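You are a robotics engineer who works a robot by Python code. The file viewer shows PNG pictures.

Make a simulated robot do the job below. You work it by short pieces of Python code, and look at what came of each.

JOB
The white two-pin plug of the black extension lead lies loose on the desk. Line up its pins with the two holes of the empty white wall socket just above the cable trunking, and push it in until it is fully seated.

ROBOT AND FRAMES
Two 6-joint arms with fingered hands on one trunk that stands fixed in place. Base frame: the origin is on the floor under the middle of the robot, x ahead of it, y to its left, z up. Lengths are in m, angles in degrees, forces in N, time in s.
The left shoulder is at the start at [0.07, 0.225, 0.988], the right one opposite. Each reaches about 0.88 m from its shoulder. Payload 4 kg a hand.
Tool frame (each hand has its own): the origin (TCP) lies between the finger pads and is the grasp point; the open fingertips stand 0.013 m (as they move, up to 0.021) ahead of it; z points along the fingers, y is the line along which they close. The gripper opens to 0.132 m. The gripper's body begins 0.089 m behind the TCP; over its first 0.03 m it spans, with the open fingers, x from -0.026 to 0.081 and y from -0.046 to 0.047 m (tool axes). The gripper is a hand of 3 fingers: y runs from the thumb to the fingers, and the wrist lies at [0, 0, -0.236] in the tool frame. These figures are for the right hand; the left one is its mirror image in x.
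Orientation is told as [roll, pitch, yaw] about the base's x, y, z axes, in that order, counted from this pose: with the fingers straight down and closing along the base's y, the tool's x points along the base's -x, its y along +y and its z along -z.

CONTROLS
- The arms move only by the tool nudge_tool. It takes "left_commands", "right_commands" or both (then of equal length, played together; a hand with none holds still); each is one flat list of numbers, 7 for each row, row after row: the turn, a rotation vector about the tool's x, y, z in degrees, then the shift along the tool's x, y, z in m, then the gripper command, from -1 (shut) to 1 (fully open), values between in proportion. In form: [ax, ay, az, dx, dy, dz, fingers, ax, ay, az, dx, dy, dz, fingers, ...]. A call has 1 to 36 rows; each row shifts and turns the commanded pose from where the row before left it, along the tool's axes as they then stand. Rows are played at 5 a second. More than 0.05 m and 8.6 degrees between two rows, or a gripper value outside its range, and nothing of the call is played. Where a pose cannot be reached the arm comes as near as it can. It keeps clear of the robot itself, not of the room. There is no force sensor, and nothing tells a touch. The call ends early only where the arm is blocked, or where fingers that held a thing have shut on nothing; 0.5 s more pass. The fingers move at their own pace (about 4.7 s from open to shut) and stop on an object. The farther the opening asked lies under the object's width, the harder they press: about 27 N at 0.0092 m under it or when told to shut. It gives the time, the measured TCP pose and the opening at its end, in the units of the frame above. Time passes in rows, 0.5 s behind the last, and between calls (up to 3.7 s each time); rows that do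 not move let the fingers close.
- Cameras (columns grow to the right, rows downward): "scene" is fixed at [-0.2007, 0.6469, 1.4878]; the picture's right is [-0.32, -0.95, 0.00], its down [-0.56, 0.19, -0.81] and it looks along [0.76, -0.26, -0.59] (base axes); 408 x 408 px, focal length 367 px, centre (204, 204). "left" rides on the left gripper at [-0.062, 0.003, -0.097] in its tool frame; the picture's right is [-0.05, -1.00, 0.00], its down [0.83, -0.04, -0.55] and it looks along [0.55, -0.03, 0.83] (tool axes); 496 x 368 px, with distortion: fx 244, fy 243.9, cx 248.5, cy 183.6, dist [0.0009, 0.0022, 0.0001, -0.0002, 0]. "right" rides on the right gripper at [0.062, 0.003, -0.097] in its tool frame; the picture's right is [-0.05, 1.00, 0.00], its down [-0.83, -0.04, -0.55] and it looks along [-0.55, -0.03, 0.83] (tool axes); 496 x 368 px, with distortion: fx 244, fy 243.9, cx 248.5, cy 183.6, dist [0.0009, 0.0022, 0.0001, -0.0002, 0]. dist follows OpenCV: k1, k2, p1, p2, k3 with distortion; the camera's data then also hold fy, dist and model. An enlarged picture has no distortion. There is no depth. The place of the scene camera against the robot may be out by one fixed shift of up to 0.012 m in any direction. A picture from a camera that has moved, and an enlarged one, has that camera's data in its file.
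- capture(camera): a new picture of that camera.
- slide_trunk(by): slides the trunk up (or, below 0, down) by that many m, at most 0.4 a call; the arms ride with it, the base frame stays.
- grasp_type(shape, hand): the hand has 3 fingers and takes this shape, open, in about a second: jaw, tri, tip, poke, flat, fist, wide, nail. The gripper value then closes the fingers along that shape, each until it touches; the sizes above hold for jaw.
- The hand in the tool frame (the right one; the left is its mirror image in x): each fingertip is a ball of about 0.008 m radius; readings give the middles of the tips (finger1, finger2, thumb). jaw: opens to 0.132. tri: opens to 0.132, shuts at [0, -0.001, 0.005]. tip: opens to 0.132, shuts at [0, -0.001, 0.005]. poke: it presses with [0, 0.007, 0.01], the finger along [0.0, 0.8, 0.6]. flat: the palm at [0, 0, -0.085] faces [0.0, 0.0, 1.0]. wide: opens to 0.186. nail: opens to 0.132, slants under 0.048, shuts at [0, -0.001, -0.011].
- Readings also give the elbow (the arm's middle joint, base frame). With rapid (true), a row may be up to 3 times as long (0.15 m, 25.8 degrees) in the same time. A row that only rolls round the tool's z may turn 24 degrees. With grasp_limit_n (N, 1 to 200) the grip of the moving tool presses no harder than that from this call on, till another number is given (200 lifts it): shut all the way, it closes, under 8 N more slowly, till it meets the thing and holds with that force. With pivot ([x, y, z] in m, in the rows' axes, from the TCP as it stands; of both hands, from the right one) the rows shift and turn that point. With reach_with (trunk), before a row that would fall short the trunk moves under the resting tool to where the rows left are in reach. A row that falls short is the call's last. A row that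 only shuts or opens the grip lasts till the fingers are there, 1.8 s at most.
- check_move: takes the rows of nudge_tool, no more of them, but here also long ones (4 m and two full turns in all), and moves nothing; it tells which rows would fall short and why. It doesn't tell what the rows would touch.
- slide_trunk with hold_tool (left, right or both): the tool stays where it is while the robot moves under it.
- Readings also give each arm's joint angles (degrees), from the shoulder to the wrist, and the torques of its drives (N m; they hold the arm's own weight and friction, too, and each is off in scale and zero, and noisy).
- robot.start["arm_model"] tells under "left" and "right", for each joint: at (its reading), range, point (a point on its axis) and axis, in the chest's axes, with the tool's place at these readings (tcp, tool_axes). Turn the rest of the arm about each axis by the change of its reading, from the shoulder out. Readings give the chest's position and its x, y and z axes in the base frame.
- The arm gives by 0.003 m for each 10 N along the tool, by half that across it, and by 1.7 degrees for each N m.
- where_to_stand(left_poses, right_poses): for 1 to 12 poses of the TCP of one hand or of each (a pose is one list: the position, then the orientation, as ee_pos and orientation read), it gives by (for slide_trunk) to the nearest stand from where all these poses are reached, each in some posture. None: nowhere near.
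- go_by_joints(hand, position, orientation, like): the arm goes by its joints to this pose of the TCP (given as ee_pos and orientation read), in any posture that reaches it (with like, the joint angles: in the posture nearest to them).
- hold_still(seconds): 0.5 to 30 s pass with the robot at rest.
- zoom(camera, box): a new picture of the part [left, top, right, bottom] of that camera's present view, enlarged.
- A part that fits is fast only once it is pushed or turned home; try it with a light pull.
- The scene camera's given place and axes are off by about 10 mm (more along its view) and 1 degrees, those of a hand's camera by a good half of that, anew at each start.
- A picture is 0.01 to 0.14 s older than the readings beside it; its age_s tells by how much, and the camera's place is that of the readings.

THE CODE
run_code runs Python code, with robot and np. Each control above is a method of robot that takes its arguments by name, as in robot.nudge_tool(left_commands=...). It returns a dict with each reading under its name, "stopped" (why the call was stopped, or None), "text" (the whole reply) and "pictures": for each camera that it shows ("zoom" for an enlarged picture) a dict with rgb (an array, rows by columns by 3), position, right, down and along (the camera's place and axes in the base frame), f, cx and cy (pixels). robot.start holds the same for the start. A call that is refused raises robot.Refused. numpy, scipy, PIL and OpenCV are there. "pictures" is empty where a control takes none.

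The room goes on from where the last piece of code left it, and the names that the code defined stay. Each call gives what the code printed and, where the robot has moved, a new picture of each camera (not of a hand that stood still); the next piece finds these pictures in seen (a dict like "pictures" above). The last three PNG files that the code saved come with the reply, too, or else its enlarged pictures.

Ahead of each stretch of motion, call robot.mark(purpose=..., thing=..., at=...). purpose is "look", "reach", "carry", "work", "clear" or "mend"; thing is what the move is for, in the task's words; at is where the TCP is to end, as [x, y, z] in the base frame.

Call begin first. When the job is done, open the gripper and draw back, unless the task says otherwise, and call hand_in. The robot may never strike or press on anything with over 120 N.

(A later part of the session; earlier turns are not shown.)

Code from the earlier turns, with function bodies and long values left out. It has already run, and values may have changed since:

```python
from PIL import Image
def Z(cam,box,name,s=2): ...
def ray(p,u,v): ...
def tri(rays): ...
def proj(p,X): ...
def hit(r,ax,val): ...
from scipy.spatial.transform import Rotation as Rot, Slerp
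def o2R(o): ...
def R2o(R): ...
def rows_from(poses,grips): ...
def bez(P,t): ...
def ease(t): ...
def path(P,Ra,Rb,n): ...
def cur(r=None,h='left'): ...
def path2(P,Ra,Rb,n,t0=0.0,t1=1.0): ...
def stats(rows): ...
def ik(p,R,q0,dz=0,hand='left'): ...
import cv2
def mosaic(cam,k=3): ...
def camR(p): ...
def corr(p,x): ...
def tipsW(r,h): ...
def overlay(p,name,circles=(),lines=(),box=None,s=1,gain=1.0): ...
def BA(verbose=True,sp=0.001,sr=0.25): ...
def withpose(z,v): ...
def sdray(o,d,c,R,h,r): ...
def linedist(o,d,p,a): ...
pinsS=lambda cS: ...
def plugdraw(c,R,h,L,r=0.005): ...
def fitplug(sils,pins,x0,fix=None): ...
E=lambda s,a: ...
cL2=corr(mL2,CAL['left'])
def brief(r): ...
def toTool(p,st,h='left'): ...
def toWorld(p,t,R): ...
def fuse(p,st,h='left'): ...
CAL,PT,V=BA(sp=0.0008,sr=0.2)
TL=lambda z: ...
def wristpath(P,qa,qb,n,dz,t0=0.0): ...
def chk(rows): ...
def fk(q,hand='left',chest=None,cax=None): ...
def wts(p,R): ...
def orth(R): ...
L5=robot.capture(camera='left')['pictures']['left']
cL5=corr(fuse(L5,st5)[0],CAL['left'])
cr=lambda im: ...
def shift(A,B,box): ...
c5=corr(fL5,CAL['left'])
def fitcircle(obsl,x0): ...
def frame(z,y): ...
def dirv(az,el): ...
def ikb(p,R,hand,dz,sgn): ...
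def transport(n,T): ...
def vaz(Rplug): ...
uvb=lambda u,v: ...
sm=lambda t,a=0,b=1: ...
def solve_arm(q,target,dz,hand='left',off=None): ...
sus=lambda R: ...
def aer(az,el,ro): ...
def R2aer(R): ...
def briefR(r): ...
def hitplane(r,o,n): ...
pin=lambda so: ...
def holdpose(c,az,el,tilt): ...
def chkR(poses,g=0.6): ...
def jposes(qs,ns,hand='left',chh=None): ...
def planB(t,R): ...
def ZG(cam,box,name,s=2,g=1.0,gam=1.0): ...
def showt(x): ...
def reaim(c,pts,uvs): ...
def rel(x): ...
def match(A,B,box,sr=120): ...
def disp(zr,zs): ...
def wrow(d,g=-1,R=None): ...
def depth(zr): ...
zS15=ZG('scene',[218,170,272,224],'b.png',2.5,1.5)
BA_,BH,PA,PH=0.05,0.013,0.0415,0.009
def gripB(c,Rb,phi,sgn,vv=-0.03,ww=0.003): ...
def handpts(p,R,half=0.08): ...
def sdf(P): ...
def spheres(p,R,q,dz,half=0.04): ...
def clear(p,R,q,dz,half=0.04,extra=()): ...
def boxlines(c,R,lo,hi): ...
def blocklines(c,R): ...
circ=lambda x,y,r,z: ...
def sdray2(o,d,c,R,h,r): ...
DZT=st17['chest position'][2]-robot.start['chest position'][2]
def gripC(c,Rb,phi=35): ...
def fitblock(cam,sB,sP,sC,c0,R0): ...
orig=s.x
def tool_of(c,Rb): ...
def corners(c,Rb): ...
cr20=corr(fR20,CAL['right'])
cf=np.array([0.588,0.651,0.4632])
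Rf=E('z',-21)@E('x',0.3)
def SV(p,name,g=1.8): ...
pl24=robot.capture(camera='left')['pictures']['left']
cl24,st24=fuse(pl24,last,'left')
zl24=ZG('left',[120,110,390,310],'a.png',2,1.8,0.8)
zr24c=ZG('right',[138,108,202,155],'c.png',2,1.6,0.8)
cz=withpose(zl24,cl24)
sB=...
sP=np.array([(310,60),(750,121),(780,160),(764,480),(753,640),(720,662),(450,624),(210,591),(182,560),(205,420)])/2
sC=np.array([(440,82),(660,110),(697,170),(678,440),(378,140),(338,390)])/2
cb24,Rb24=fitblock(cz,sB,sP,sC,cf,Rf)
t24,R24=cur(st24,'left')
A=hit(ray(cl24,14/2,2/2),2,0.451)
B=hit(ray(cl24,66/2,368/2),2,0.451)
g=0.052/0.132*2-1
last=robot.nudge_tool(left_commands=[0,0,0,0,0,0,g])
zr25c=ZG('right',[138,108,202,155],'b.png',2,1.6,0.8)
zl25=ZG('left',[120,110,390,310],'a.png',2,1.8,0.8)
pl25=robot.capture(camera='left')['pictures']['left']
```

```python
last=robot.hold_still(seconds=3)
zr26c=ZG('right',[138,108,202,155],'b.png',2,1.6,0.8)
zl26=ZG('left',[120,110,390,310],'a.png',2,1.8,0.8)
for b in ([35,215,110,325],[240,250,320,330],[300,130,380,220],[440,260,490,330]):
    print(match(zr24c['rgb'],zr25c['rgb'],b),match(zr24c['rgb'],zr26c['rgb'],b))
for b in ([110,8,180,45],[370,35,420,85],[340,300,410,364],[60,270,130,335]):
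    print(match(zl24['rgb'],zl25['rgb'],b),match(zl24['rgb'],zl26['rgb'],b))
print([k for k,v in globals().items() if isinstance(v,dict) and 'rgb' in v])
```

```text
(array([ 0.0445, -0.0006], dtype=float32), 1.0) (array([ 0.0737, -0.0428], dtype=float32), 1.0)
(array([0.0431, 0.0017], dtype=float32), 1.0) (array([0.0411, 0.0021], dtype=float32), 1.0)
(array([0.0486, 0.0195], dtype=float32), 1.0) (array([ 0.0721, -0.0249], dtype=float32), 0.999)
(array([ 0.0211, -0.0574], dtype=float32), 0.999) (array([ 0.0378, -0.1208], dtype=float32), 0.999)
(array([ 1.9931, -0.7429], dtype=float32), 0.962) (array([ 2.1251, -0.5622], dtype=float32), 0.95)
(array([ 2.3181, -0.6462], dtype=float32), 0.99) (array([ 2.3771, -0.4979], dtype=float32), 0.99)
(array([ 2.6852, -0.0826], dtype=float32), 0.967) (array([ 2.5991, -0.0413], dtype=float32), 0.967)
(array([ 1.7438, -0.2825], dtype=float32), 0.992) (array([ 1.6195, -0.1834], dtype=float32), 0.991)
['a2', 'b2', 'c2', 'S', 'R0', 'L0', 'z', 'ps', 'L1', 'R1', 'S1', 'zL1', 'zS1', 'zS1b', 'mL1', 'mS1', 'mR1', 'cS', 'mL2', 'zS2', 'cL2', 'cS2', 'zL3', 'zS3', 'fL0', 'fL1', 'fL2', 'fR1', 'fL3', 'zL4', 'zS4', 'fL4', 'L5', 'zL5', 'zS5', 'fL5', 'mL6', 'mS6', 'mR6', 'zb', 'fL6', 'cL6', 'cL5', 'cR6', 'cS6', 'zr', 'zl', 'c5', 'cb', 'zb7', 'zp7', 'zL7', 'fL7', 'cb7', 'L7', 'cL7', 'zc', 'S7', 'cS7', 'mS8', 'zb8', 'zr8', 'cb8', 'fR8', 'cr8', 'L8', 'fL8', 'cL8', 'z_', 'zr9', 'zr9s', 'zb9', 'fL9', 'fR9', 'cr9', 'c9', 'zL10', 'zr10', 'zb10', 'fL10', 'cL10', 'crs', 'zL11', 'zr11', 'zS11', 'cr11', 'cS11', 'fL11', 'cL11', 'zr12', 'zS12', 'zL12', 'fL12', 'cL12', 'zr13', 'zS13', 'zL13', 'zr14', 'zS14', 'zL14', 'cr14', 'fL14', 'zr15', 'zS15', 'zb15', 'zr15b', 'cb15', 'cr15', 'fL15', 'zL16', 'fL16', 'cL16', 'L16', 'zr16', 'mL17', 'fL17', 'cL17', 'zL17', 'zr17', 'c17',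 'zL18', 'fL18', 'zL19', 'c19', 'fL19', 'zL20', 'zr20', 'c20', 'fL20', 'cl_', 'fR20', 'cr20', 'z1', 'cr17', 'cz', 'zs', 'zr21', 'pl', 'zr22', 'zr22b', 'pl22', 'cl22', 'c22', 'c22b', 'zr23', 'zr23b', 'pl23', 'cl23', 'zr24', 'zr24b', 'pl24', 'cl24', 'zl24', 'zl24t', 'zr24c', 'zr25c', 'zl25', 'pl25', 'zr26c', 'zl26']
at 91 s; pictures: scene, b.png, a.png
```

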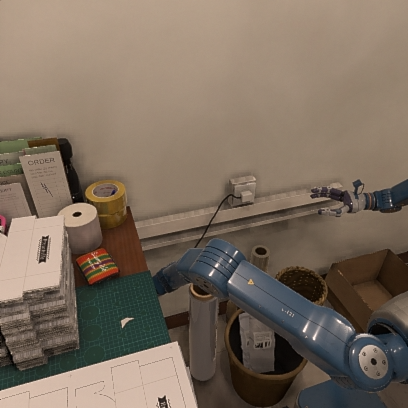

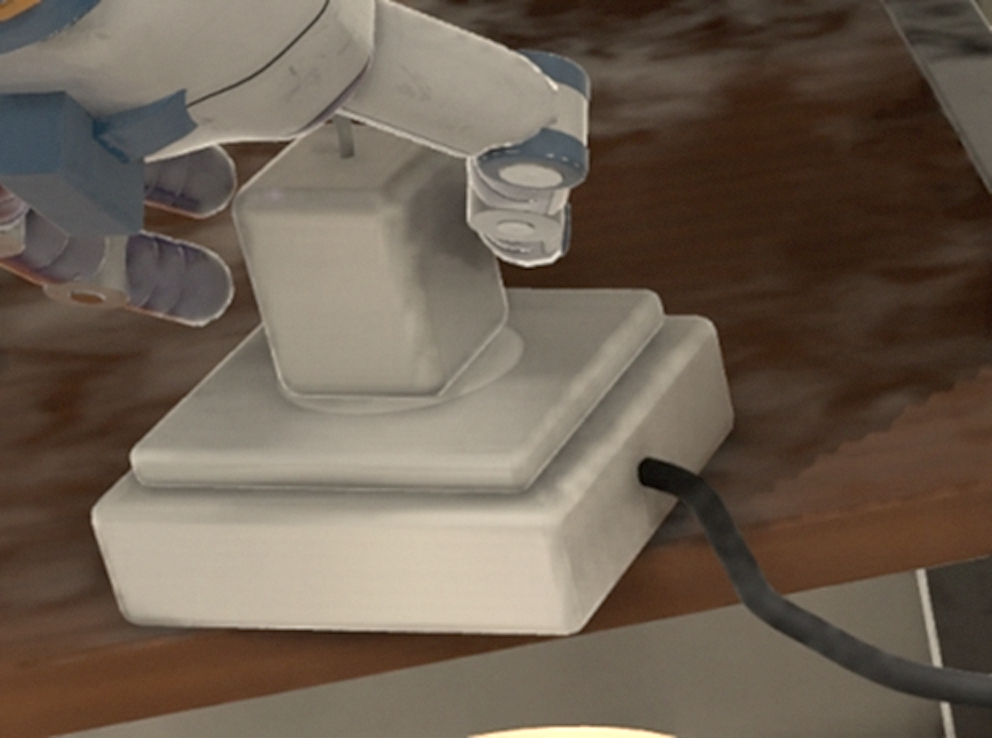

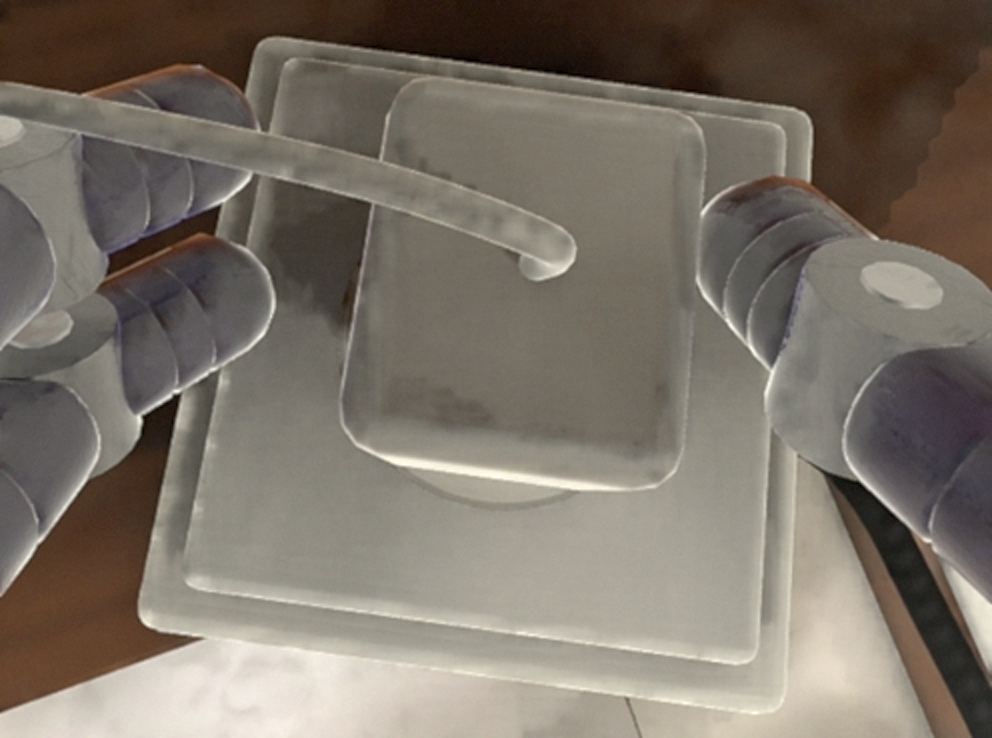

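```python
for k in ['R0','L0','L1','R1','mL1','mR1','fL0','fL1','fL2','fR1','mL2','cL2','fL3','fL4','L5','fL5','zL1','a2','b2','c2']:
    p=globals()[k]
    try:
        uv=proj(p,orig[:3]);d=(orig[:3]-p['position'])@p['along']
        print(k,p['rgb'].shape,np.round(p['position'],3),p['f'],uv.round(0),round(d,2))
    except Exception as e: print(k,e)
print(V.keys())
for k,p in V.items():
    uv=proj(p,orig[:3]);d=(orig[:3]-p['position'])@p['along'];print(k,np.round(p['position'],3),p['f'],uv.round(0),round(d,2))
```

```text
R0 (368, 496, 3) [ 0.597 -0.222  1.037] 244.0 [748. -26.] 0.44
L0 (368, 496, 3) [0.346 0.8   1.03 ] 244.0 [ 345. -173.] 0.34
L1 (368, 496, 3) [0.65  0.501 1.029] 244.0 [227. 174.] 0.59
R1 (368, 496, 3) [ 0.599 -0.221  1.118] 244.0 [683. -21.] 0.5
mL1 (1104, 1488, 3) [0.65  0.501 1.029] 732.0 [682. 521.] 0.59
mR1 (1104, 1488, 3) [ 0.599 -0.221  1.118] 732.0 [2048.  -65.] 0.5
fL0 (368, 496, 3) [0.346 0.801 1.03 ] 244.0 [ 345. -172.] 0.34
fL1 (1104, 1488, 3) [0.65  0.501 1.03 ] 732.0 [683. 521.] 0.59
fL2 (1104, 1488, 3) [0.716 0.482 0.912] 732.0 [835. 426.] 0.5
fR1 (1104, 1488, 3) [ 0.599 -0.222  1.117] 732.0 [2050.  -64.] 0.5
mL2 (1104, 1488, 3) [0.717 0.482 0.912] 732.0 [835. 427.] 0.5
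cL2 (1104, 1488, 3) [0.714 0.484 0.908] 732.0 [841. 425.] 0.49
fL3 (369, 496, 3) [0.719 0.508 0.871] 725.6 [340. 123.] 0.46
fL4 (369, 496, 3) [0.719 0.507 0.874] 725.6 [340. 123.] 0.46
L5 (368, 496, 3) [0.683 0.417 0.918] 244.0 [219. 159.] 0.53
fL5 (369, 496, 3) [0.684 0.418 0.918] 725.6 [161. 149.] 0.53
zL1 (369, 496, 3) [0.65  0.501 1.029] 1440.9 [ 90. 495.] 0.59
a2 (369, 496, 3) [ 0.597 -0.222  1.037] 937.3 [1461. -560.] 0.44
b2 (369, 496, 3) [ 0.597 -0.222  1.037] 489.2 [1002.  -52.] 0.44
c2 (408, 408, 3) [-0.201  0.647  1.488] 603.4 [-34. 273.] 1.19
dict_keys(['S', 'L0', 'L1', 'R1', 'R0a', 'R0b', 'L2'])
S [-0.186  0.639  1.477] 1466.8 [ 453. 1305.] 1.17
L0 [0.343 0.8   1.024] 244.0 [ 347. -182.] 0.33
L1 [0.65  0.502 1.023] 732.0 [685. 519.] 0.59
R1 [ 0.599 -0.221  1.12 ] 732.0 [2052.  -48.] 0.5
R0a [ 0.598 -0.221  1.039] 937.3 [1475. -552.] 0.44
R0b [ 0.598 -0.221  1.039] 489.2 [1010.  -48.] 0.44
L2 [0.714 0.485 0.907] 732.0 [839. 422.] 0.49
at 91 s; pictures: none, as the robot has not moved
```

```python
for k in ['cL5','c5','zL5']:
    p=globals()[k];print(k,p['rgb'].shape,np.round(p['position'],4),p['f'],proj(p,orig[:3]))
overlay(cL5,'a.png',box=[150,100,330,234],s=6,gain=1.6)
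sh=[(np.array([0.4455,0.612,0.451]),np.array([0.7407,0.612,0.451])),(np.array([0.4455,0.612,0.451]),np.array([0.4455,0.85,0.451]))]
overlay(cL5,'b.png',lines=blocklines(orig[:3],np.eye(3))[:12]+sh,box=[150,100,330,234],s=6,gain=1.6)
SV(L5,'c.png',1.2)
```

```text
cL5 (368, 496, 3) [0.6828 0.4194 0.9121] 244.0 [220.4687 159.1895]
c5 (369, 496, 3) [0.6828 0.4194 0.9121] 725.6 [163.0414 146.2789]
zL5 (369, 496, 3) [0.6833 0.4166 0.9178] 725.6 [160.1121 147.1902]
at 91 s; pictures: a.png, b.png, c.png
```

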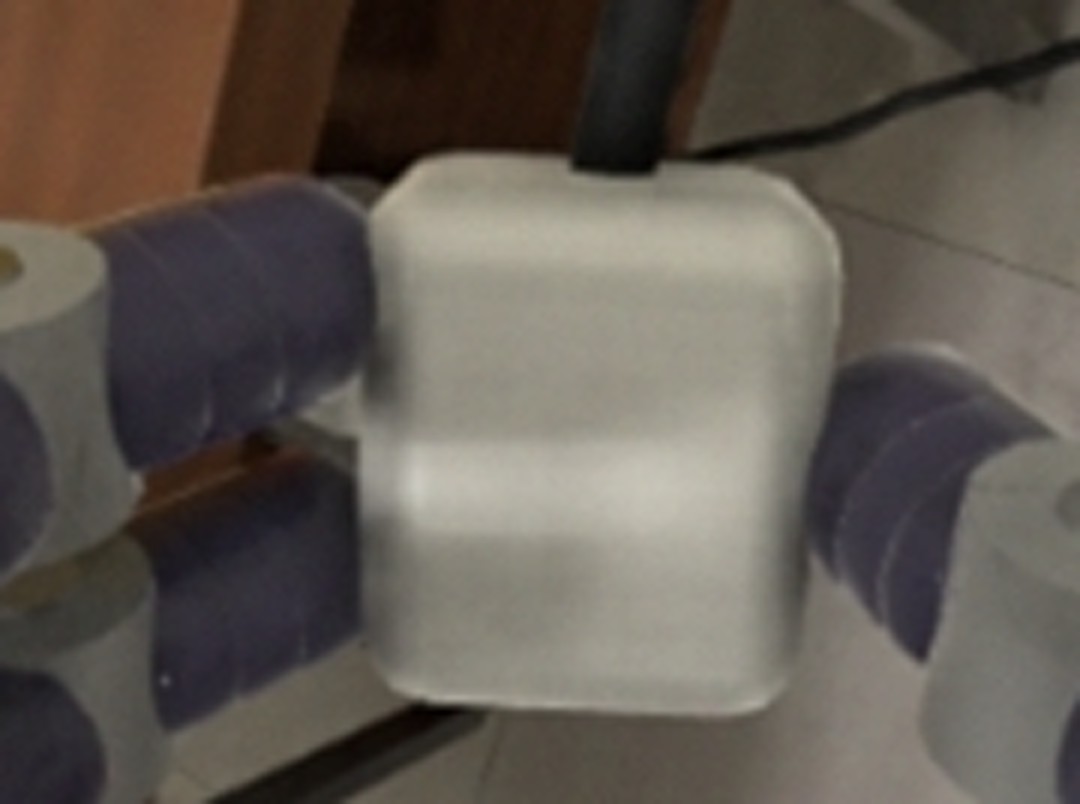

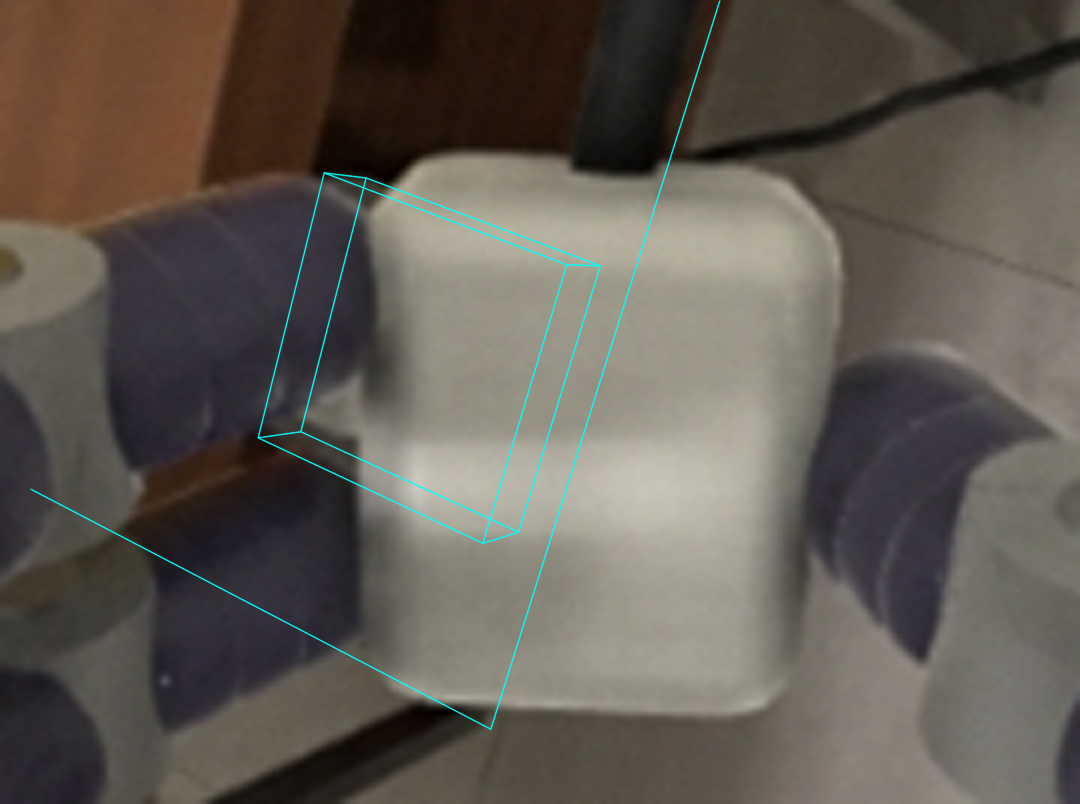

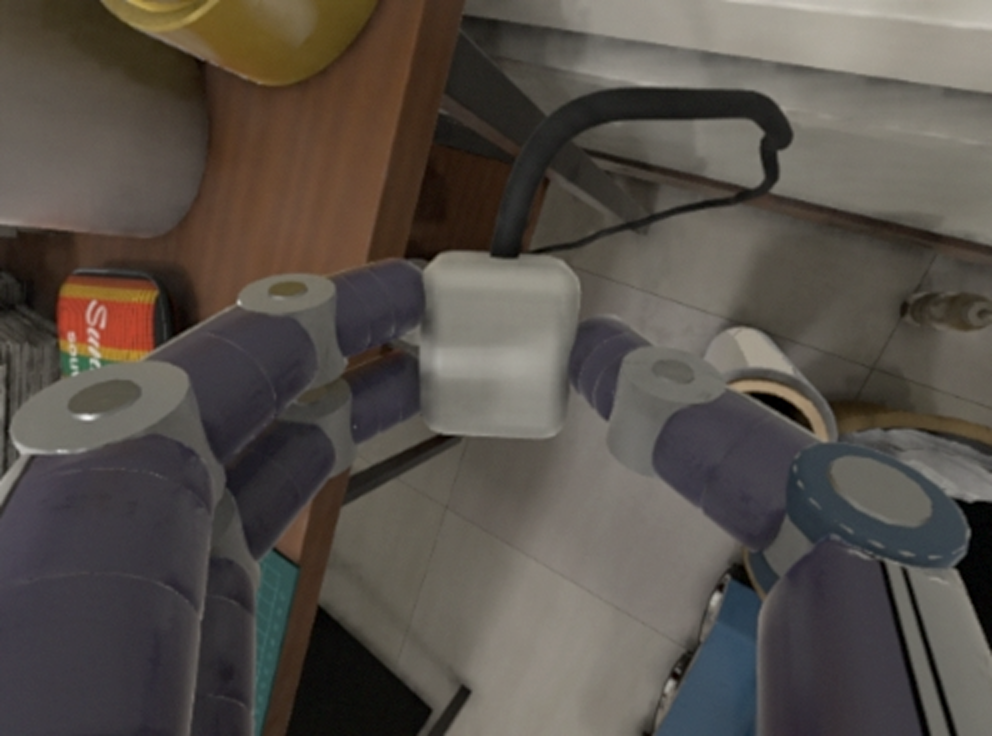

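```python
def crop(p,name,lines=(),w=130,h=110,s=4,gain=1.8):
    u,v=proj(p,orig[:3]).astype(int);H,W=p['rgb'].shape[:2]
    return overlay(p,name,lines=lines,box=[max(0,u-w),max(0,v-h),min(W,u+w),min(H,v+h)],s=s,gain=gain)
Ls=blocklines(orig[:3],np.eye(3))[:12]+sh
crop(cL2,'a.png',Ls,w=170,h=240,s=2)
crop(V['L1'],'b.png',Ls,w=170,h=240,s=2)
overlay(c5,'c.png',lines=Ls,box=[60,50,260,250],s=5,gain=1.8);
import linecache
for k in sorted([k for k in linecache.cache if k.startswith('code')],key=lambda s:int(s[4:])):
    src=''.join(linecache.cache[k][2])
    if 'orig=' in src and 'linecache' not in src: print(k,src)
```

```text
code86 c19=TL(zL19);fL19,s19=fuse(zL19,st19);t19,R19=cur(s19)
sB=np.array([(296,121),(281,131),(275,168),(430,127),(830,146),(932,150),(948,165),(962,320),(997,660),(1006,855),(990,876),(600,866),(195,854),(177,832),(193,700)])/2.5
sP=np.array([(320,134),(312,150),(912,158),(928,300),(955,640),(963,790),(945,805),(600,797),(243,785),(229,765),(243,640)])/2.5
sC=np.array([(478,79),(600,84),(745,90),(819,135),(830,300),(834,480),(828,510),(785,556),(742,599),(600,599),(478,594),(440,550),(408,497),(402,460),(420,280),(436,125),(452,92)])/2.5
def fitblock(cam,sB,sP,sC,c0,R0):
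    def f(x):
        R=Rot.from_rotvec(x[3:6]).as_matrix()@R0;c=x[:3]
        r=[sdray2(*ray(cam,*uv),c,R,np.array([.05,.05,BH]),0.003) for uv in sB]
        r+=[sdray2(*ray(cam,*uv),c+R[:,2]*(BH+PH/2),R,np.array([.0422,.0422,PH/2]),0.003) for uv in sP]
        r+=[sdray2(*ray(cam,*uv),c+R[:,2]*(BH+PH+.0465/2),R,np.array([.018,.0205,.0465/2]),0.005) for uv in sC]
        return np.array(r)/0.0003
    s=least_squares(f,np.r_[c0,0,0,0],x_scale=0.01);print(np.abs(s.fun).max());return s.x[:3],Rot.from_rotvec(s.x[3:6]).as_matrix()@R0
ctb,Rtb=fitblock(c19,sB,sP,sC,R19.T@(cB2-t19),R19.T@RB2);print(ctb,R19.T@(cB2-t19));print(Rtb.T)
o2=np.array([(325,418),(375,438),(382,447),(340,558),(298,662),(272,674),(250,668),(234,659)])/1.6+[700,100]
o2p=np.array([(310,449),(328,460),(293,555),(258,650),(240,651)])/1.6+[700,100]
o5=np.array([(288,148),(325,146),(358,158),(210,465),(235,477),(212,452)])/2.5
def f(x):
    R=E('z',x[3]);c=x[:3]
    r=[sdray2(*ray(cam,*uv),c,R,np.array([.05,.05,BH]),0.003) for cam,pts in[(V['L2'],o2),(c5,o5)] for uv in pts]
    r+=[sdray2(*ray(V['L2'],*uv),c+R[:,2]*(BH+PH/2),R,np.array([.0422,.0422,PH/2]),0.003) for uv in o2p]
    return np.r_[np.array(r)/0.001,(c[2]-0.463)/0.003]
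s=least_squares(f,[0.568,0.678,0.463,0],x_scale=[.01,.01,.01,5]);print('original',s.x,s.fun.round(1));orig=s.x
at 91 s; pictures: a.png, b.png, c.png
```

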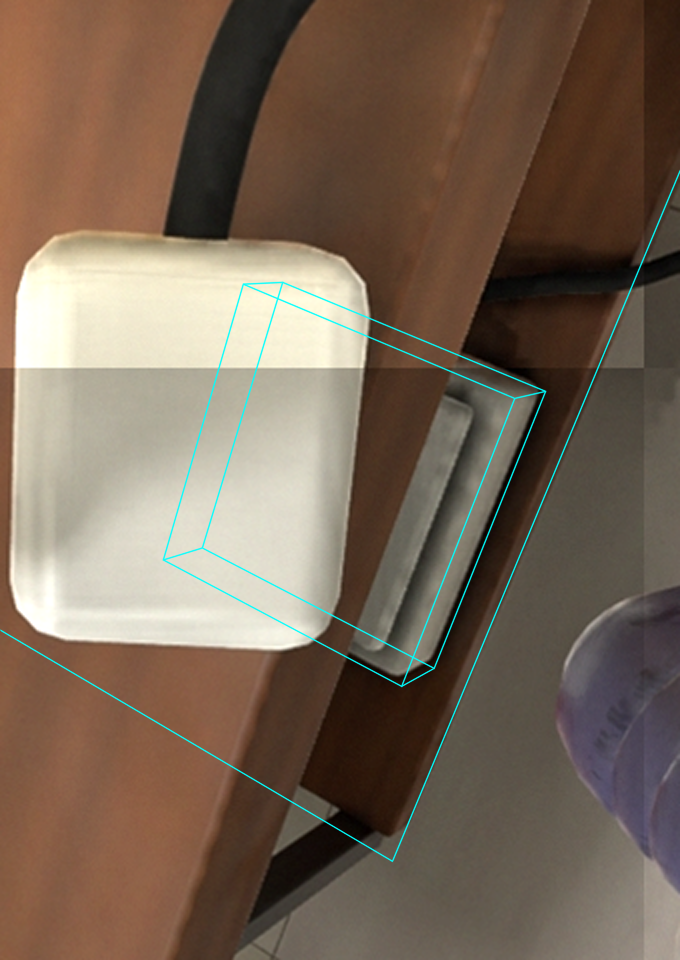

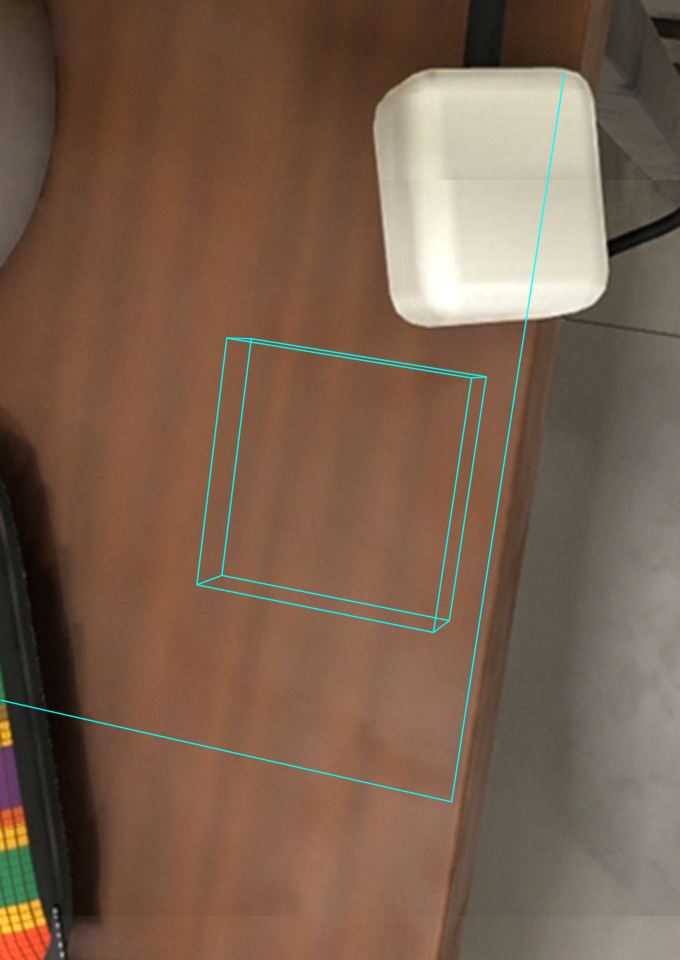

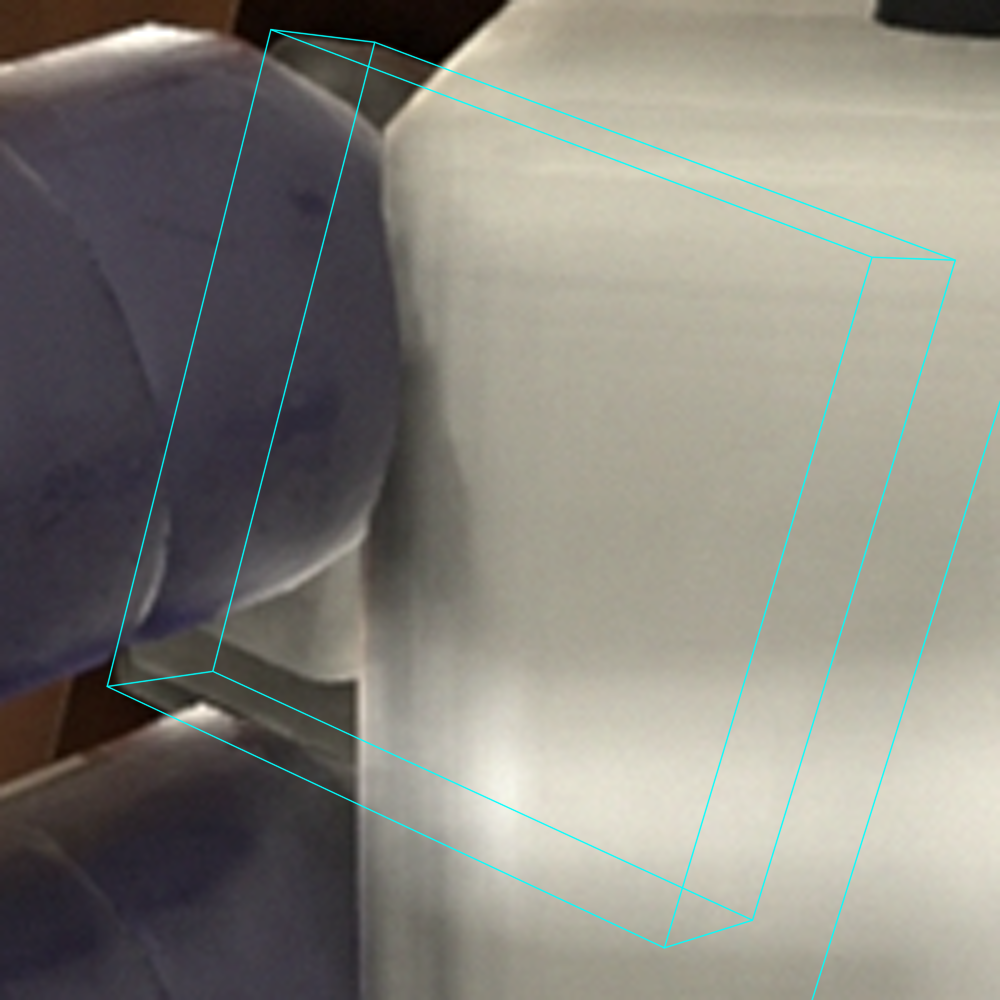

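```python
overlay(V['L2'],'a.png',box=[800,260,1020,620],s=3,gain=2.4);
print(cl24['position'])
for zz in (0.4585,):
    A=hit(ray(cl24,233/2,608/2),2,zz);B=hit(ray(cl24,897/2,368/2),2,zz);C=hit(ray(cl24,14/2,2/2),2,zz);D=hit(ray(cl24,66/2,368/2),2,zz)
    print(A,B,C,D,cb24[0]-D[0],cb24[1]-A[1])
```

```text
[0.5735 0.6216 0.6287]
[0.4888 0.6124 0.4585] [0.7336 0.6123 0.4585] [0.4511 0.8756 0.4585] [0.4506 0.7073 0.4585] 0.13929636787892047 0.028544014425675557
at 91 s; pictures: a.png
```

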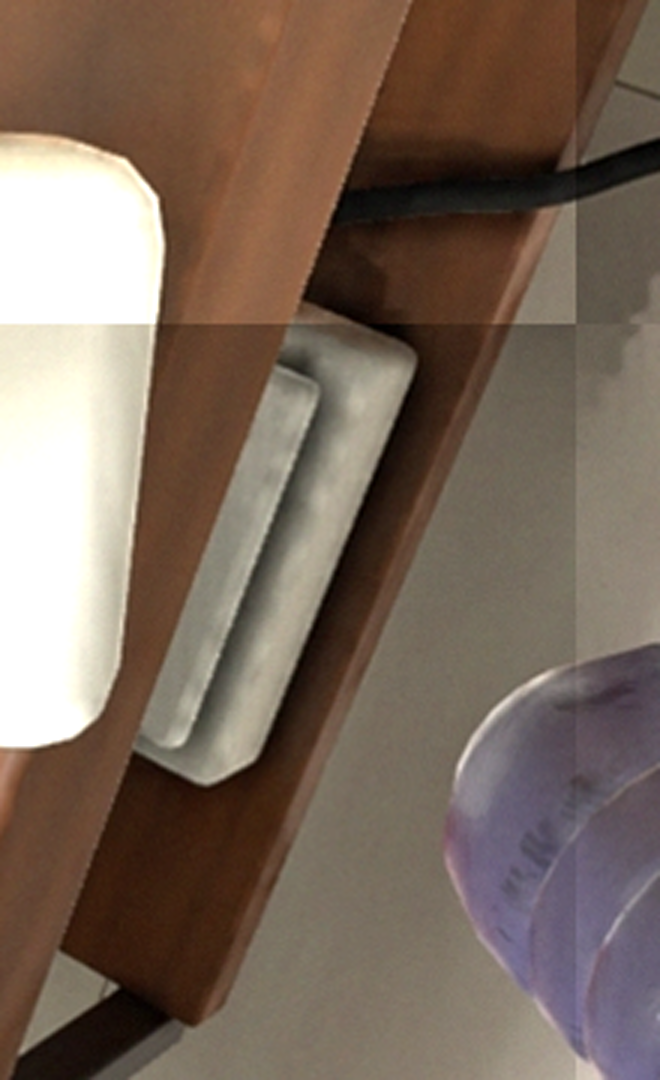

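```python
H=lambda u,v:hit(ray(V['L2'],800+u/3,260+v/3),2,orig[2]-BH)
Pq=np.array([H(196,1027),H(62,951),H(350,645),H(470,385),H(625,25)]);print(Pq)
ox,oy=orig[0]-Pq[:2,0].mean(),orig[1]-Pq[[0,2,3,4],1].mean();print(ox,oy,np.hypot(0.1393-ox,0.0285-oy),np.degrees(np.arctan2(Pq[4,1]-Pq[0,1],Pq[4,0]-Pq[0,0])))
t26,R26=cur(last,'left');q=np.array(last['left_joint angles'])
print(R26)
v=Rb24[:,1].copy();v[2]=0
end=t26-0.11*v+np.array([-0.015,0,0.045])
poses=path2([t26,t26-0.04*v+[0,0,0.0],t26-0.08*v+[0,0,0.005],end],R26,R26,12)
for p,R in poses:
    q,e=ik(p,R,q,DZT)
    print(p,q.round(0),round(e,4),clear(p,R,q,DZT,0.045),[(Rb24.T@(p+R@np.array(f)-cb24)).round(3) for f in ([-.012,.04,.005],[0,-.04,.004])])
```

```text
[[0.4539 0.6136 0.4524]
 [0.4534 0.6525 0.4524]
 [0.557  0.6146 0.4524]
 [0.6182 0.6122 0.4524]
 [0.6908 0.6113 0.4524]]
0.11753280291452756 0.06125355570778879 0.0393269154709726 -0.5630267667309686
[[-0.2418 -0.9339  0.2634]
 [-0.6267  0.3576  0.6924]
 [-0.7408  0.0023 -0.6717]]
[0.5878 0.6486 0.5175] [122.  40.   0.  80.  69.  41.  34.] 0.0 [(0.016, 'desk', 'forearm'), (0.025, 'apron', 'cam'), (0.044, 'post', 'finger')] [array([-0.046,  0.014,  0.052]), array([0.034, 0.013, 0.043])]
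[0.585  0.6431 0.5175] [123.  40.   0.  82.  68.  41.  35.] 0.0 [(0.02, 'desk', 'forearm'), (0.024, 'apron', 'cam'), (0.041, 'post', 'finger')] [array([-0.046,  0.008,  0.052]), array([0.034, 0.007, 0.043])]
[0.5813 0.6357 0.5178] [124.  40.   0.  84.  67.  42.  37.] 0.0 [(0.024, 'apron', 'cam'), (0.026, 'desk', 'forearm'), (0.038, 'post', 'finger')] [array([-0.046, -0.   ,  0.052]), array([ 0.034, -0.001,  0.043])]
[0.5768 0.6269 0.5184] [125.  40.   0.  86.  66.  44.  38.] 0.0 [(0.024, 'apron', 'cam'), (0.032, 'desk', 'forearm'), (0.033, 'post', 'finger')] [array([-0.046, -0.01 ,  0.053]), array([ 0.034, -0.011,  0.044])]
[0.5716 0.617  0.5196] [126.  40.   0.  89.  65.  45.  40.] 0.0 [(0.023, 'apron', 'cam'), (0.029, 'post', 'finger'), (0.039, 'desk', 'forearm')] [array([-0.046, -0.021,  0.054]), array([ 0.034, -0.022,  0.045])]
[0.5658 0.6066 0.5217] [127.  40.   0.  92.  64.  47.  42.] 0.0 [(0.024, 'apron', 'cam'), (0.027, 'post', 'finger'), (0.047, 'desk', 'forearm')] [array([-0.047, -0.033,  0.056]), array([ 0.033, -0.034,  0.048])]
[0.5596 0.5961 0.525 ] [129.  40.   0.  95.  63.  48.  43.] 0.0 [(0.024, 'post', 'finger'), (0.026, 'apron', 'cam'), (0.052, 'shelf', 'finger')] [array([-0.048, -0.045,  0.06 ]), array([ 0.033, -0.046,  0.051])]
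[0.553  0.5858 0.5296] [131.  40.   0.  98.  62.  50.  45.] 0.0 [(0.024, 'post', 'finger'), (0.03, 'apron', 'cam'), (0.05, 'desk', 'cam')] [array([-0.049, -0.057,  0.064]), array([ 0.031, -0.058,  0.056])]
[0.5463 0.5762 0.5354] [132.  40.   0. 101.  61.  52.  45.] 0.0 [(0.028, 'post', 'finger'), (0.032, 'apron', 'cam'), (0.045, 'desk', 'cam')] [array([-0.051, -0.069,  0.07 ]), array([ 0.03 , -0.07 ,  0.062])]
[0.5396 0.5676 0.5422] [134.  40.   0. 103.  61.  53.  46.] 0.0 [(0.027, 'post', 'finger'), (0.034, 'apron', 'cam'), (0.041, 'desk', 'cam')] [array([-0.053, -0.08 ,  0.077]), array([ 0.028, -0.081,  0.069])]
[0.5333 0.5603 0.5495] [136.  41.   0. 106.  61.  55.  46.] 0.0 [(0.028, 'post', 'finger'), (0.036, 'apron', 'cam'), (0.038, 'desk', 'cam')] [array([-0.055, -0.089,  0.085]), array([ 0.025, -0.09 ,  0.076])]
[0.5278 0.5545 0.5566] [138.  41.   0. 108.  61.  57.  46.] 0.0 [(0.029, 'post', 'finger'), (0.036, 'desk', 'cam'), (0.038, 'apron', 'cam')] [array([-0.057, -0.097,  0.092]), array([ 0.023, -0.097,  0.083])]
[0.5235 0.5503 0.5625] [140.  41.   0. 110.  61.  58.  46.] 0.0 [(0.029, 'post', 'finger'), (0.034, 'desk', 'cam'), (0.041, 'apron', 'cam')] [array([-0.059, -0.102,  0.098]), array([ 0.021, -0.103,  0.089])]
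at 91 s; pictures: none, as the robot has not moved
```

```python
u=Rb24[:,0].copy();u[2]=0
end=t26-0.125*v+0.012*u+np.array([0,0,0.045])
Pb=[t26,t26-0.03*v+0.004*u+[0,0,0.001],t26-0.08*v+0.008*u+[0,0,0.002],end]
n=16
poses=path2(Pb,R26,R26,n)
q=np.array(last['left_joint angles']);mn=1
for p,R in poses:
    q,e=ik(p,R,q,DZT);mn=min(mn,clear(p,R,q,DZT,0.045)[0][0])
print(mn,q,clear(p,R,q,DZT,0.045))
rows=rows_from(poses,[0.060/0.132*2-1]*n)
t=chk(rows);print(t)
if 'every row' in t and mn>0.012:
    robot.mark(purpose='clear',thing="draw back from the extension lead's socket block",at=[float(x) for x in end])
    last=robot.nudge_tool(left_commands=rows);brief(last)
    zr27=ZG('right',[0,0,320,237],'a.png',2,1.4,0.8)
    zr27c=ZG('right',[138,108,202,155],'b.png',2,1.6,0.8)
    pl27=robot.capture(camera='left')['pictures']['left'];SV(pl27,'c.png',1.5)
    for b in ([35,215,110,325],[240,250,320,330],[300,130,380,220],[440,260,490,330]): print(match(zr24c['rgb'],zr27c['rgb'],b))
```

```text
0.016 [136.8384  33.7092   0.     107.1323  66.357   53.9961  48.1136] [(0.047, 'desk', 'cam'), (0.056, 'post', 'finger'), (0.059, 'apron', 'cam')]
every row is in reach
stopped None
clock 94.7
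left_ee_pos [0.5416, 0.5327, 0.5646]
left_orientation [0.2, -47.8, 68.9]
left_gripper_width 0.0593
left_fingertips [[-0.0129, 0.0382, 0.0044], [0.0128, 0.0387, 0.0045], [0.0007, -0.0392, 0.0037]]
left_joint angles [137.2, 34.1, 0.0, 107.3, 66.3, 54.2, 47.8]
left_joint torques [10.89, -7.26, 1.11, -4.74, -0.61, 0.92, -0.29]
(array([ 0.0367, -0.382 ], dtype=float32), 0.992)
(array([0.1502, 0.0114], dtype=float32), 0.978)
(array([-0.3621, -0.1655], dtype=float32), 0.992)
(array([-0.1104,  0.2221], dtype=float32), 0.999)
at 95 s; pictures: scene, left, a.png, b.png, c.png
```

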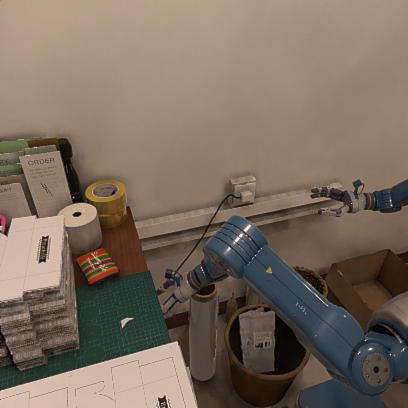

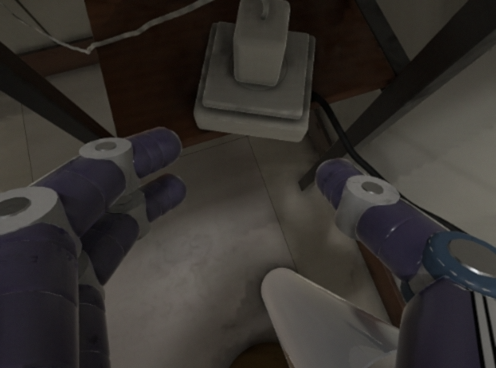

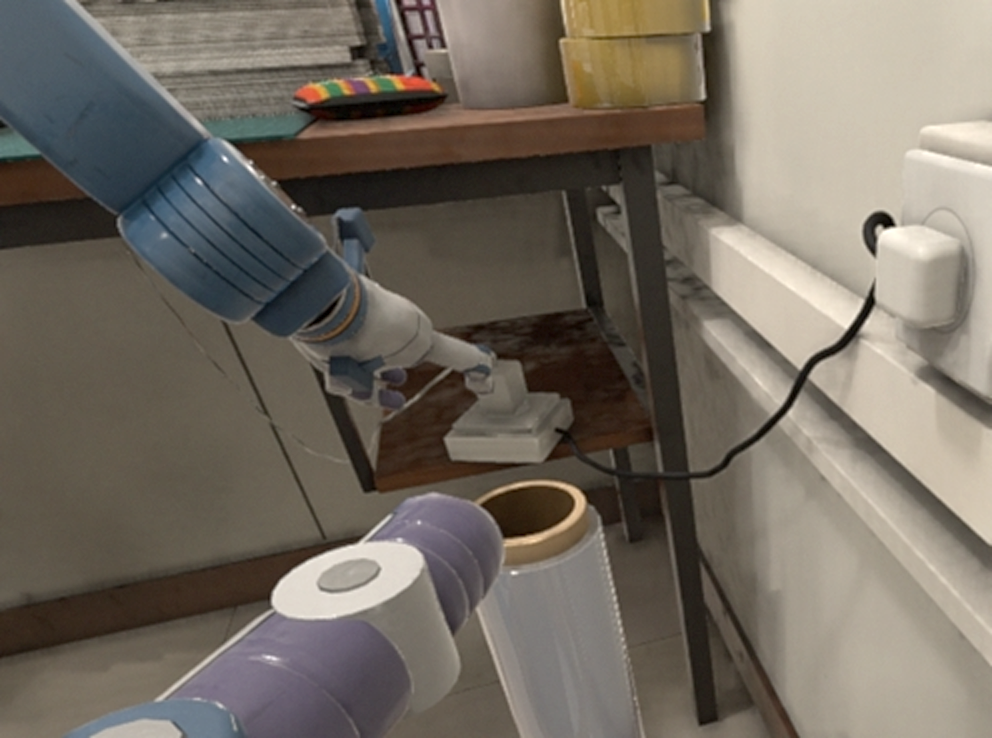

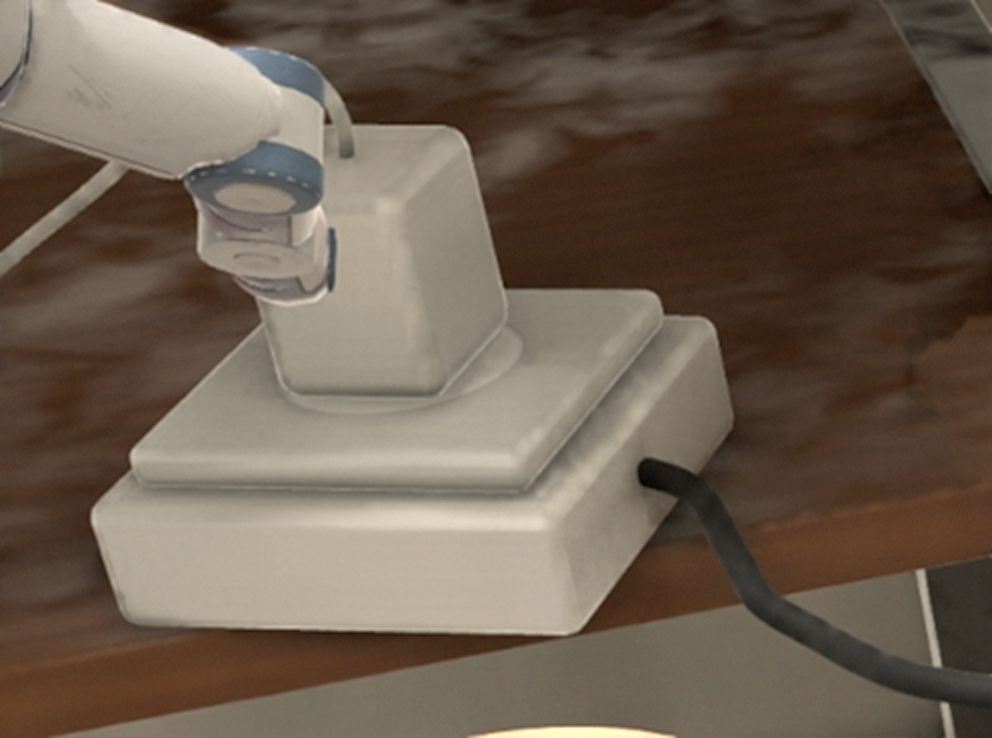

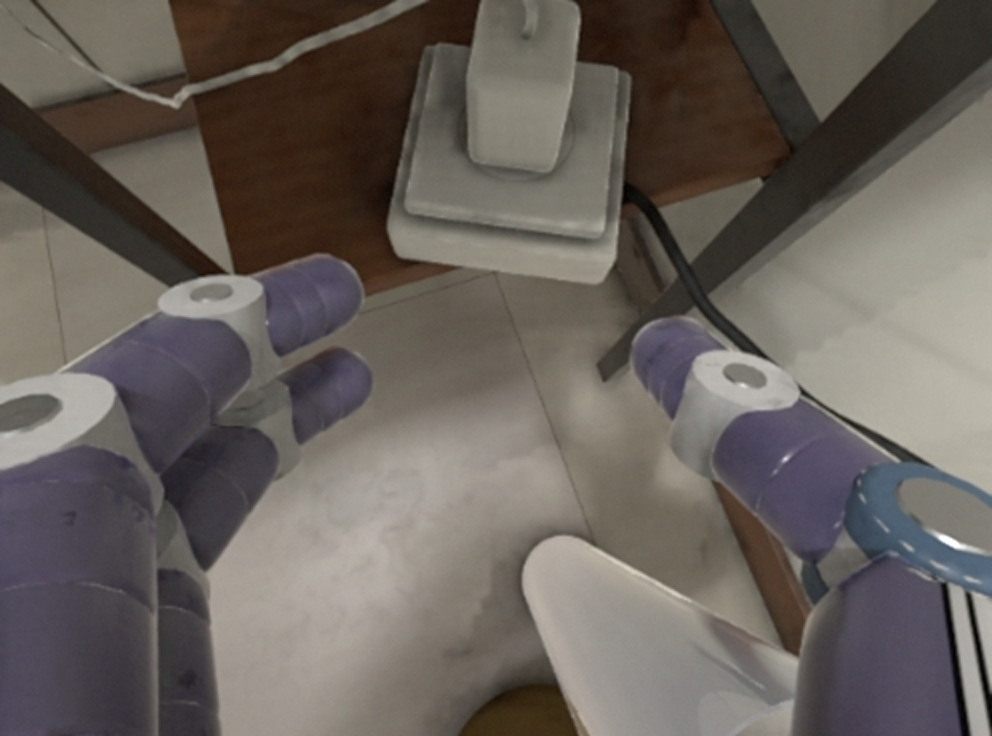

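```python
zS28=ZG('scene',[218,170,272,224],'tmp.png',1,1.3,0.8)
Image.fromarray(cv2.resize(np.hstack([zS15['rgb'],zS28['rgb']]),None,fx=1.5,fy=1.5,interpolation=cv2.INTER_CUBIC)).save('a.png')
print(match(zS15['rgb'],zS28['rgb'],[190,160,275,250]),match(zS15['rgb'],zS28['rgb'],[230,35,310,120]))
zr28=ZG('right',[265,50,355,117],'b.png',2,1.3,0.8)
ps=robot.capture(camera='scene')['pictures']['scene'];p0=robot.start['pictures']['scene']
d=np.abs(cv2.GaussianBlur(ps['rgb'].astype(float),(0,0),1)-cv2.GaussianBlur(p0['rgb'].astype(float),(0,0),1))
Image.fromarray(cv2.resize(np.hstack([p0['rgb'],ps['rgb'],np.clip(d*5,0,255).astype(np.uint8)]),None,fx=1.4,fy=1.4,interpolation=cv2.INTER_CUBIC)).save('c.png')
```

```text
(array([-90.8105,  30.1149], dtype=float32), 0.524) (array([0.034 , 0.2151], dtype=float32), 0.976)
at 95 s; pictures: a.png, b.png, c.png
```

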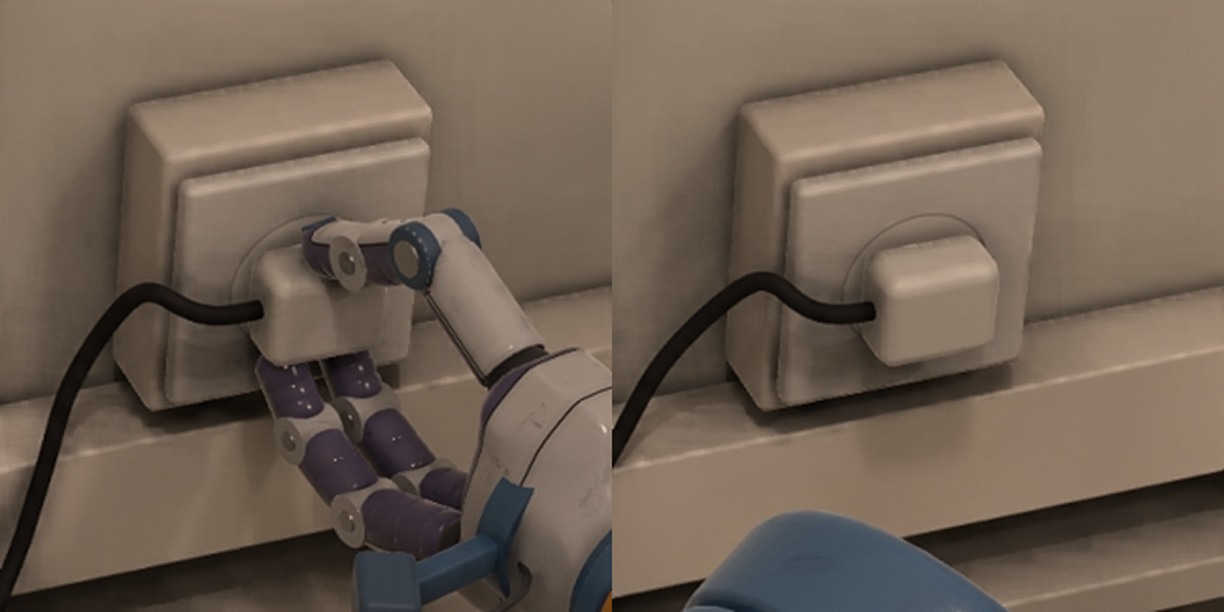

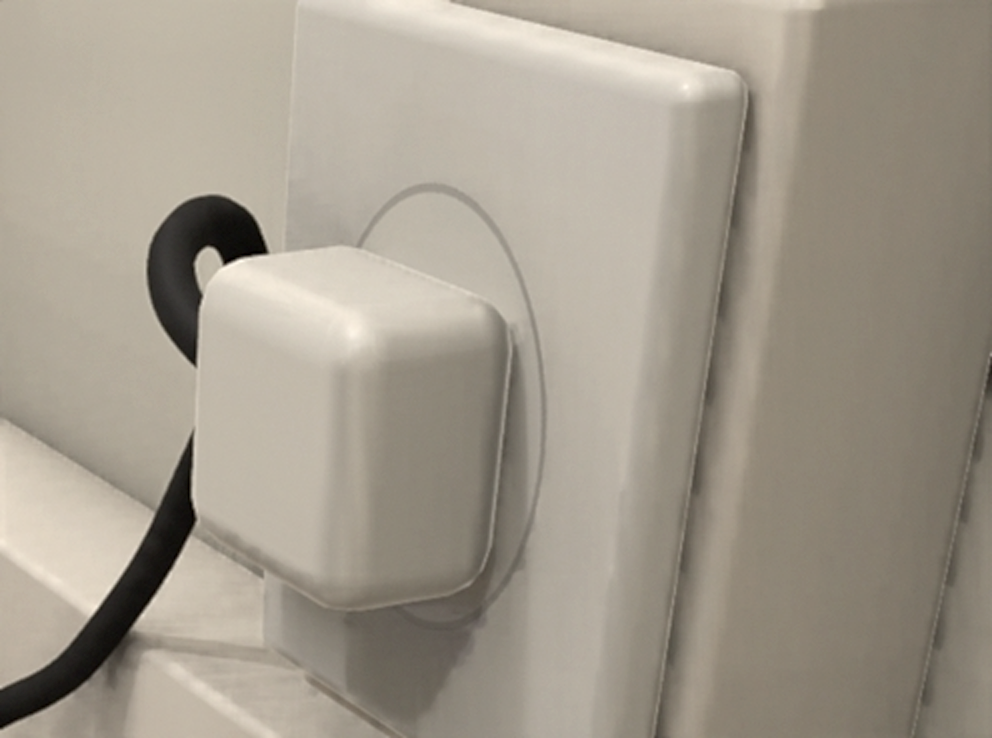

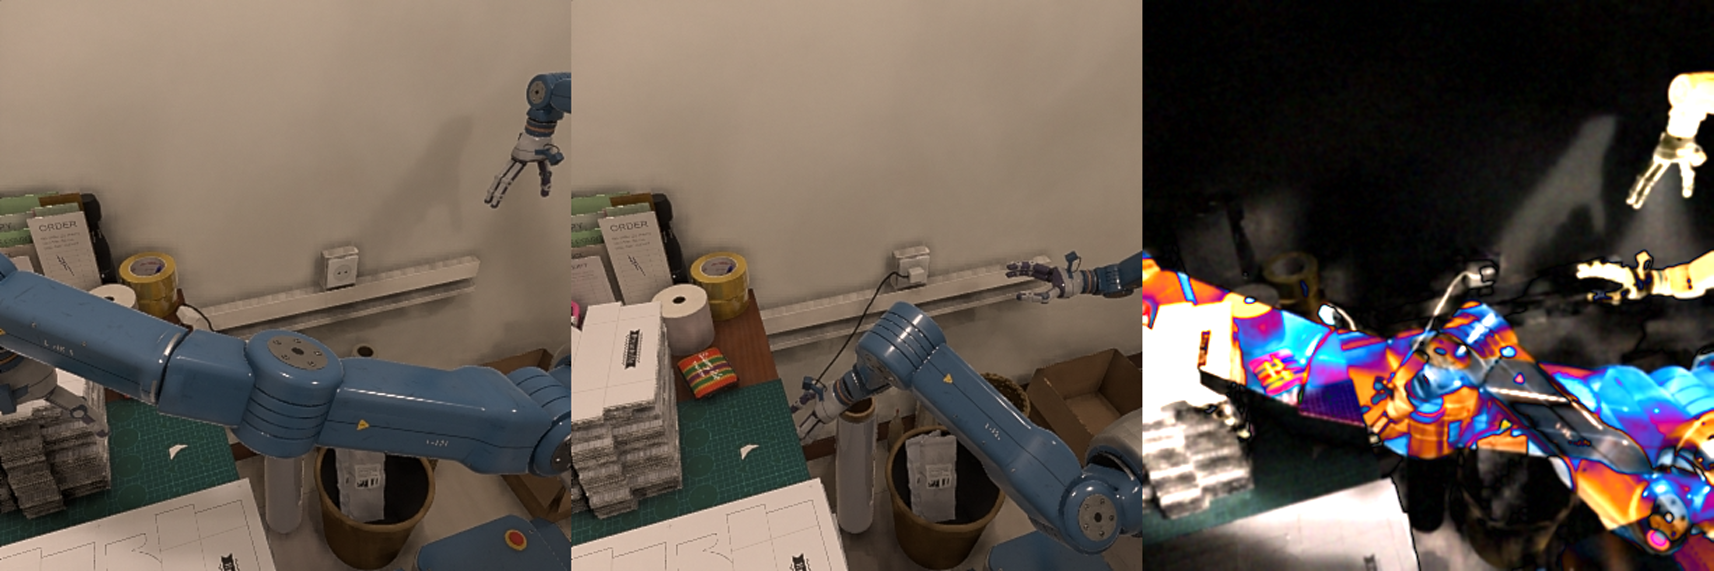

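Request:
hand_in()

```text
Handed in.
```

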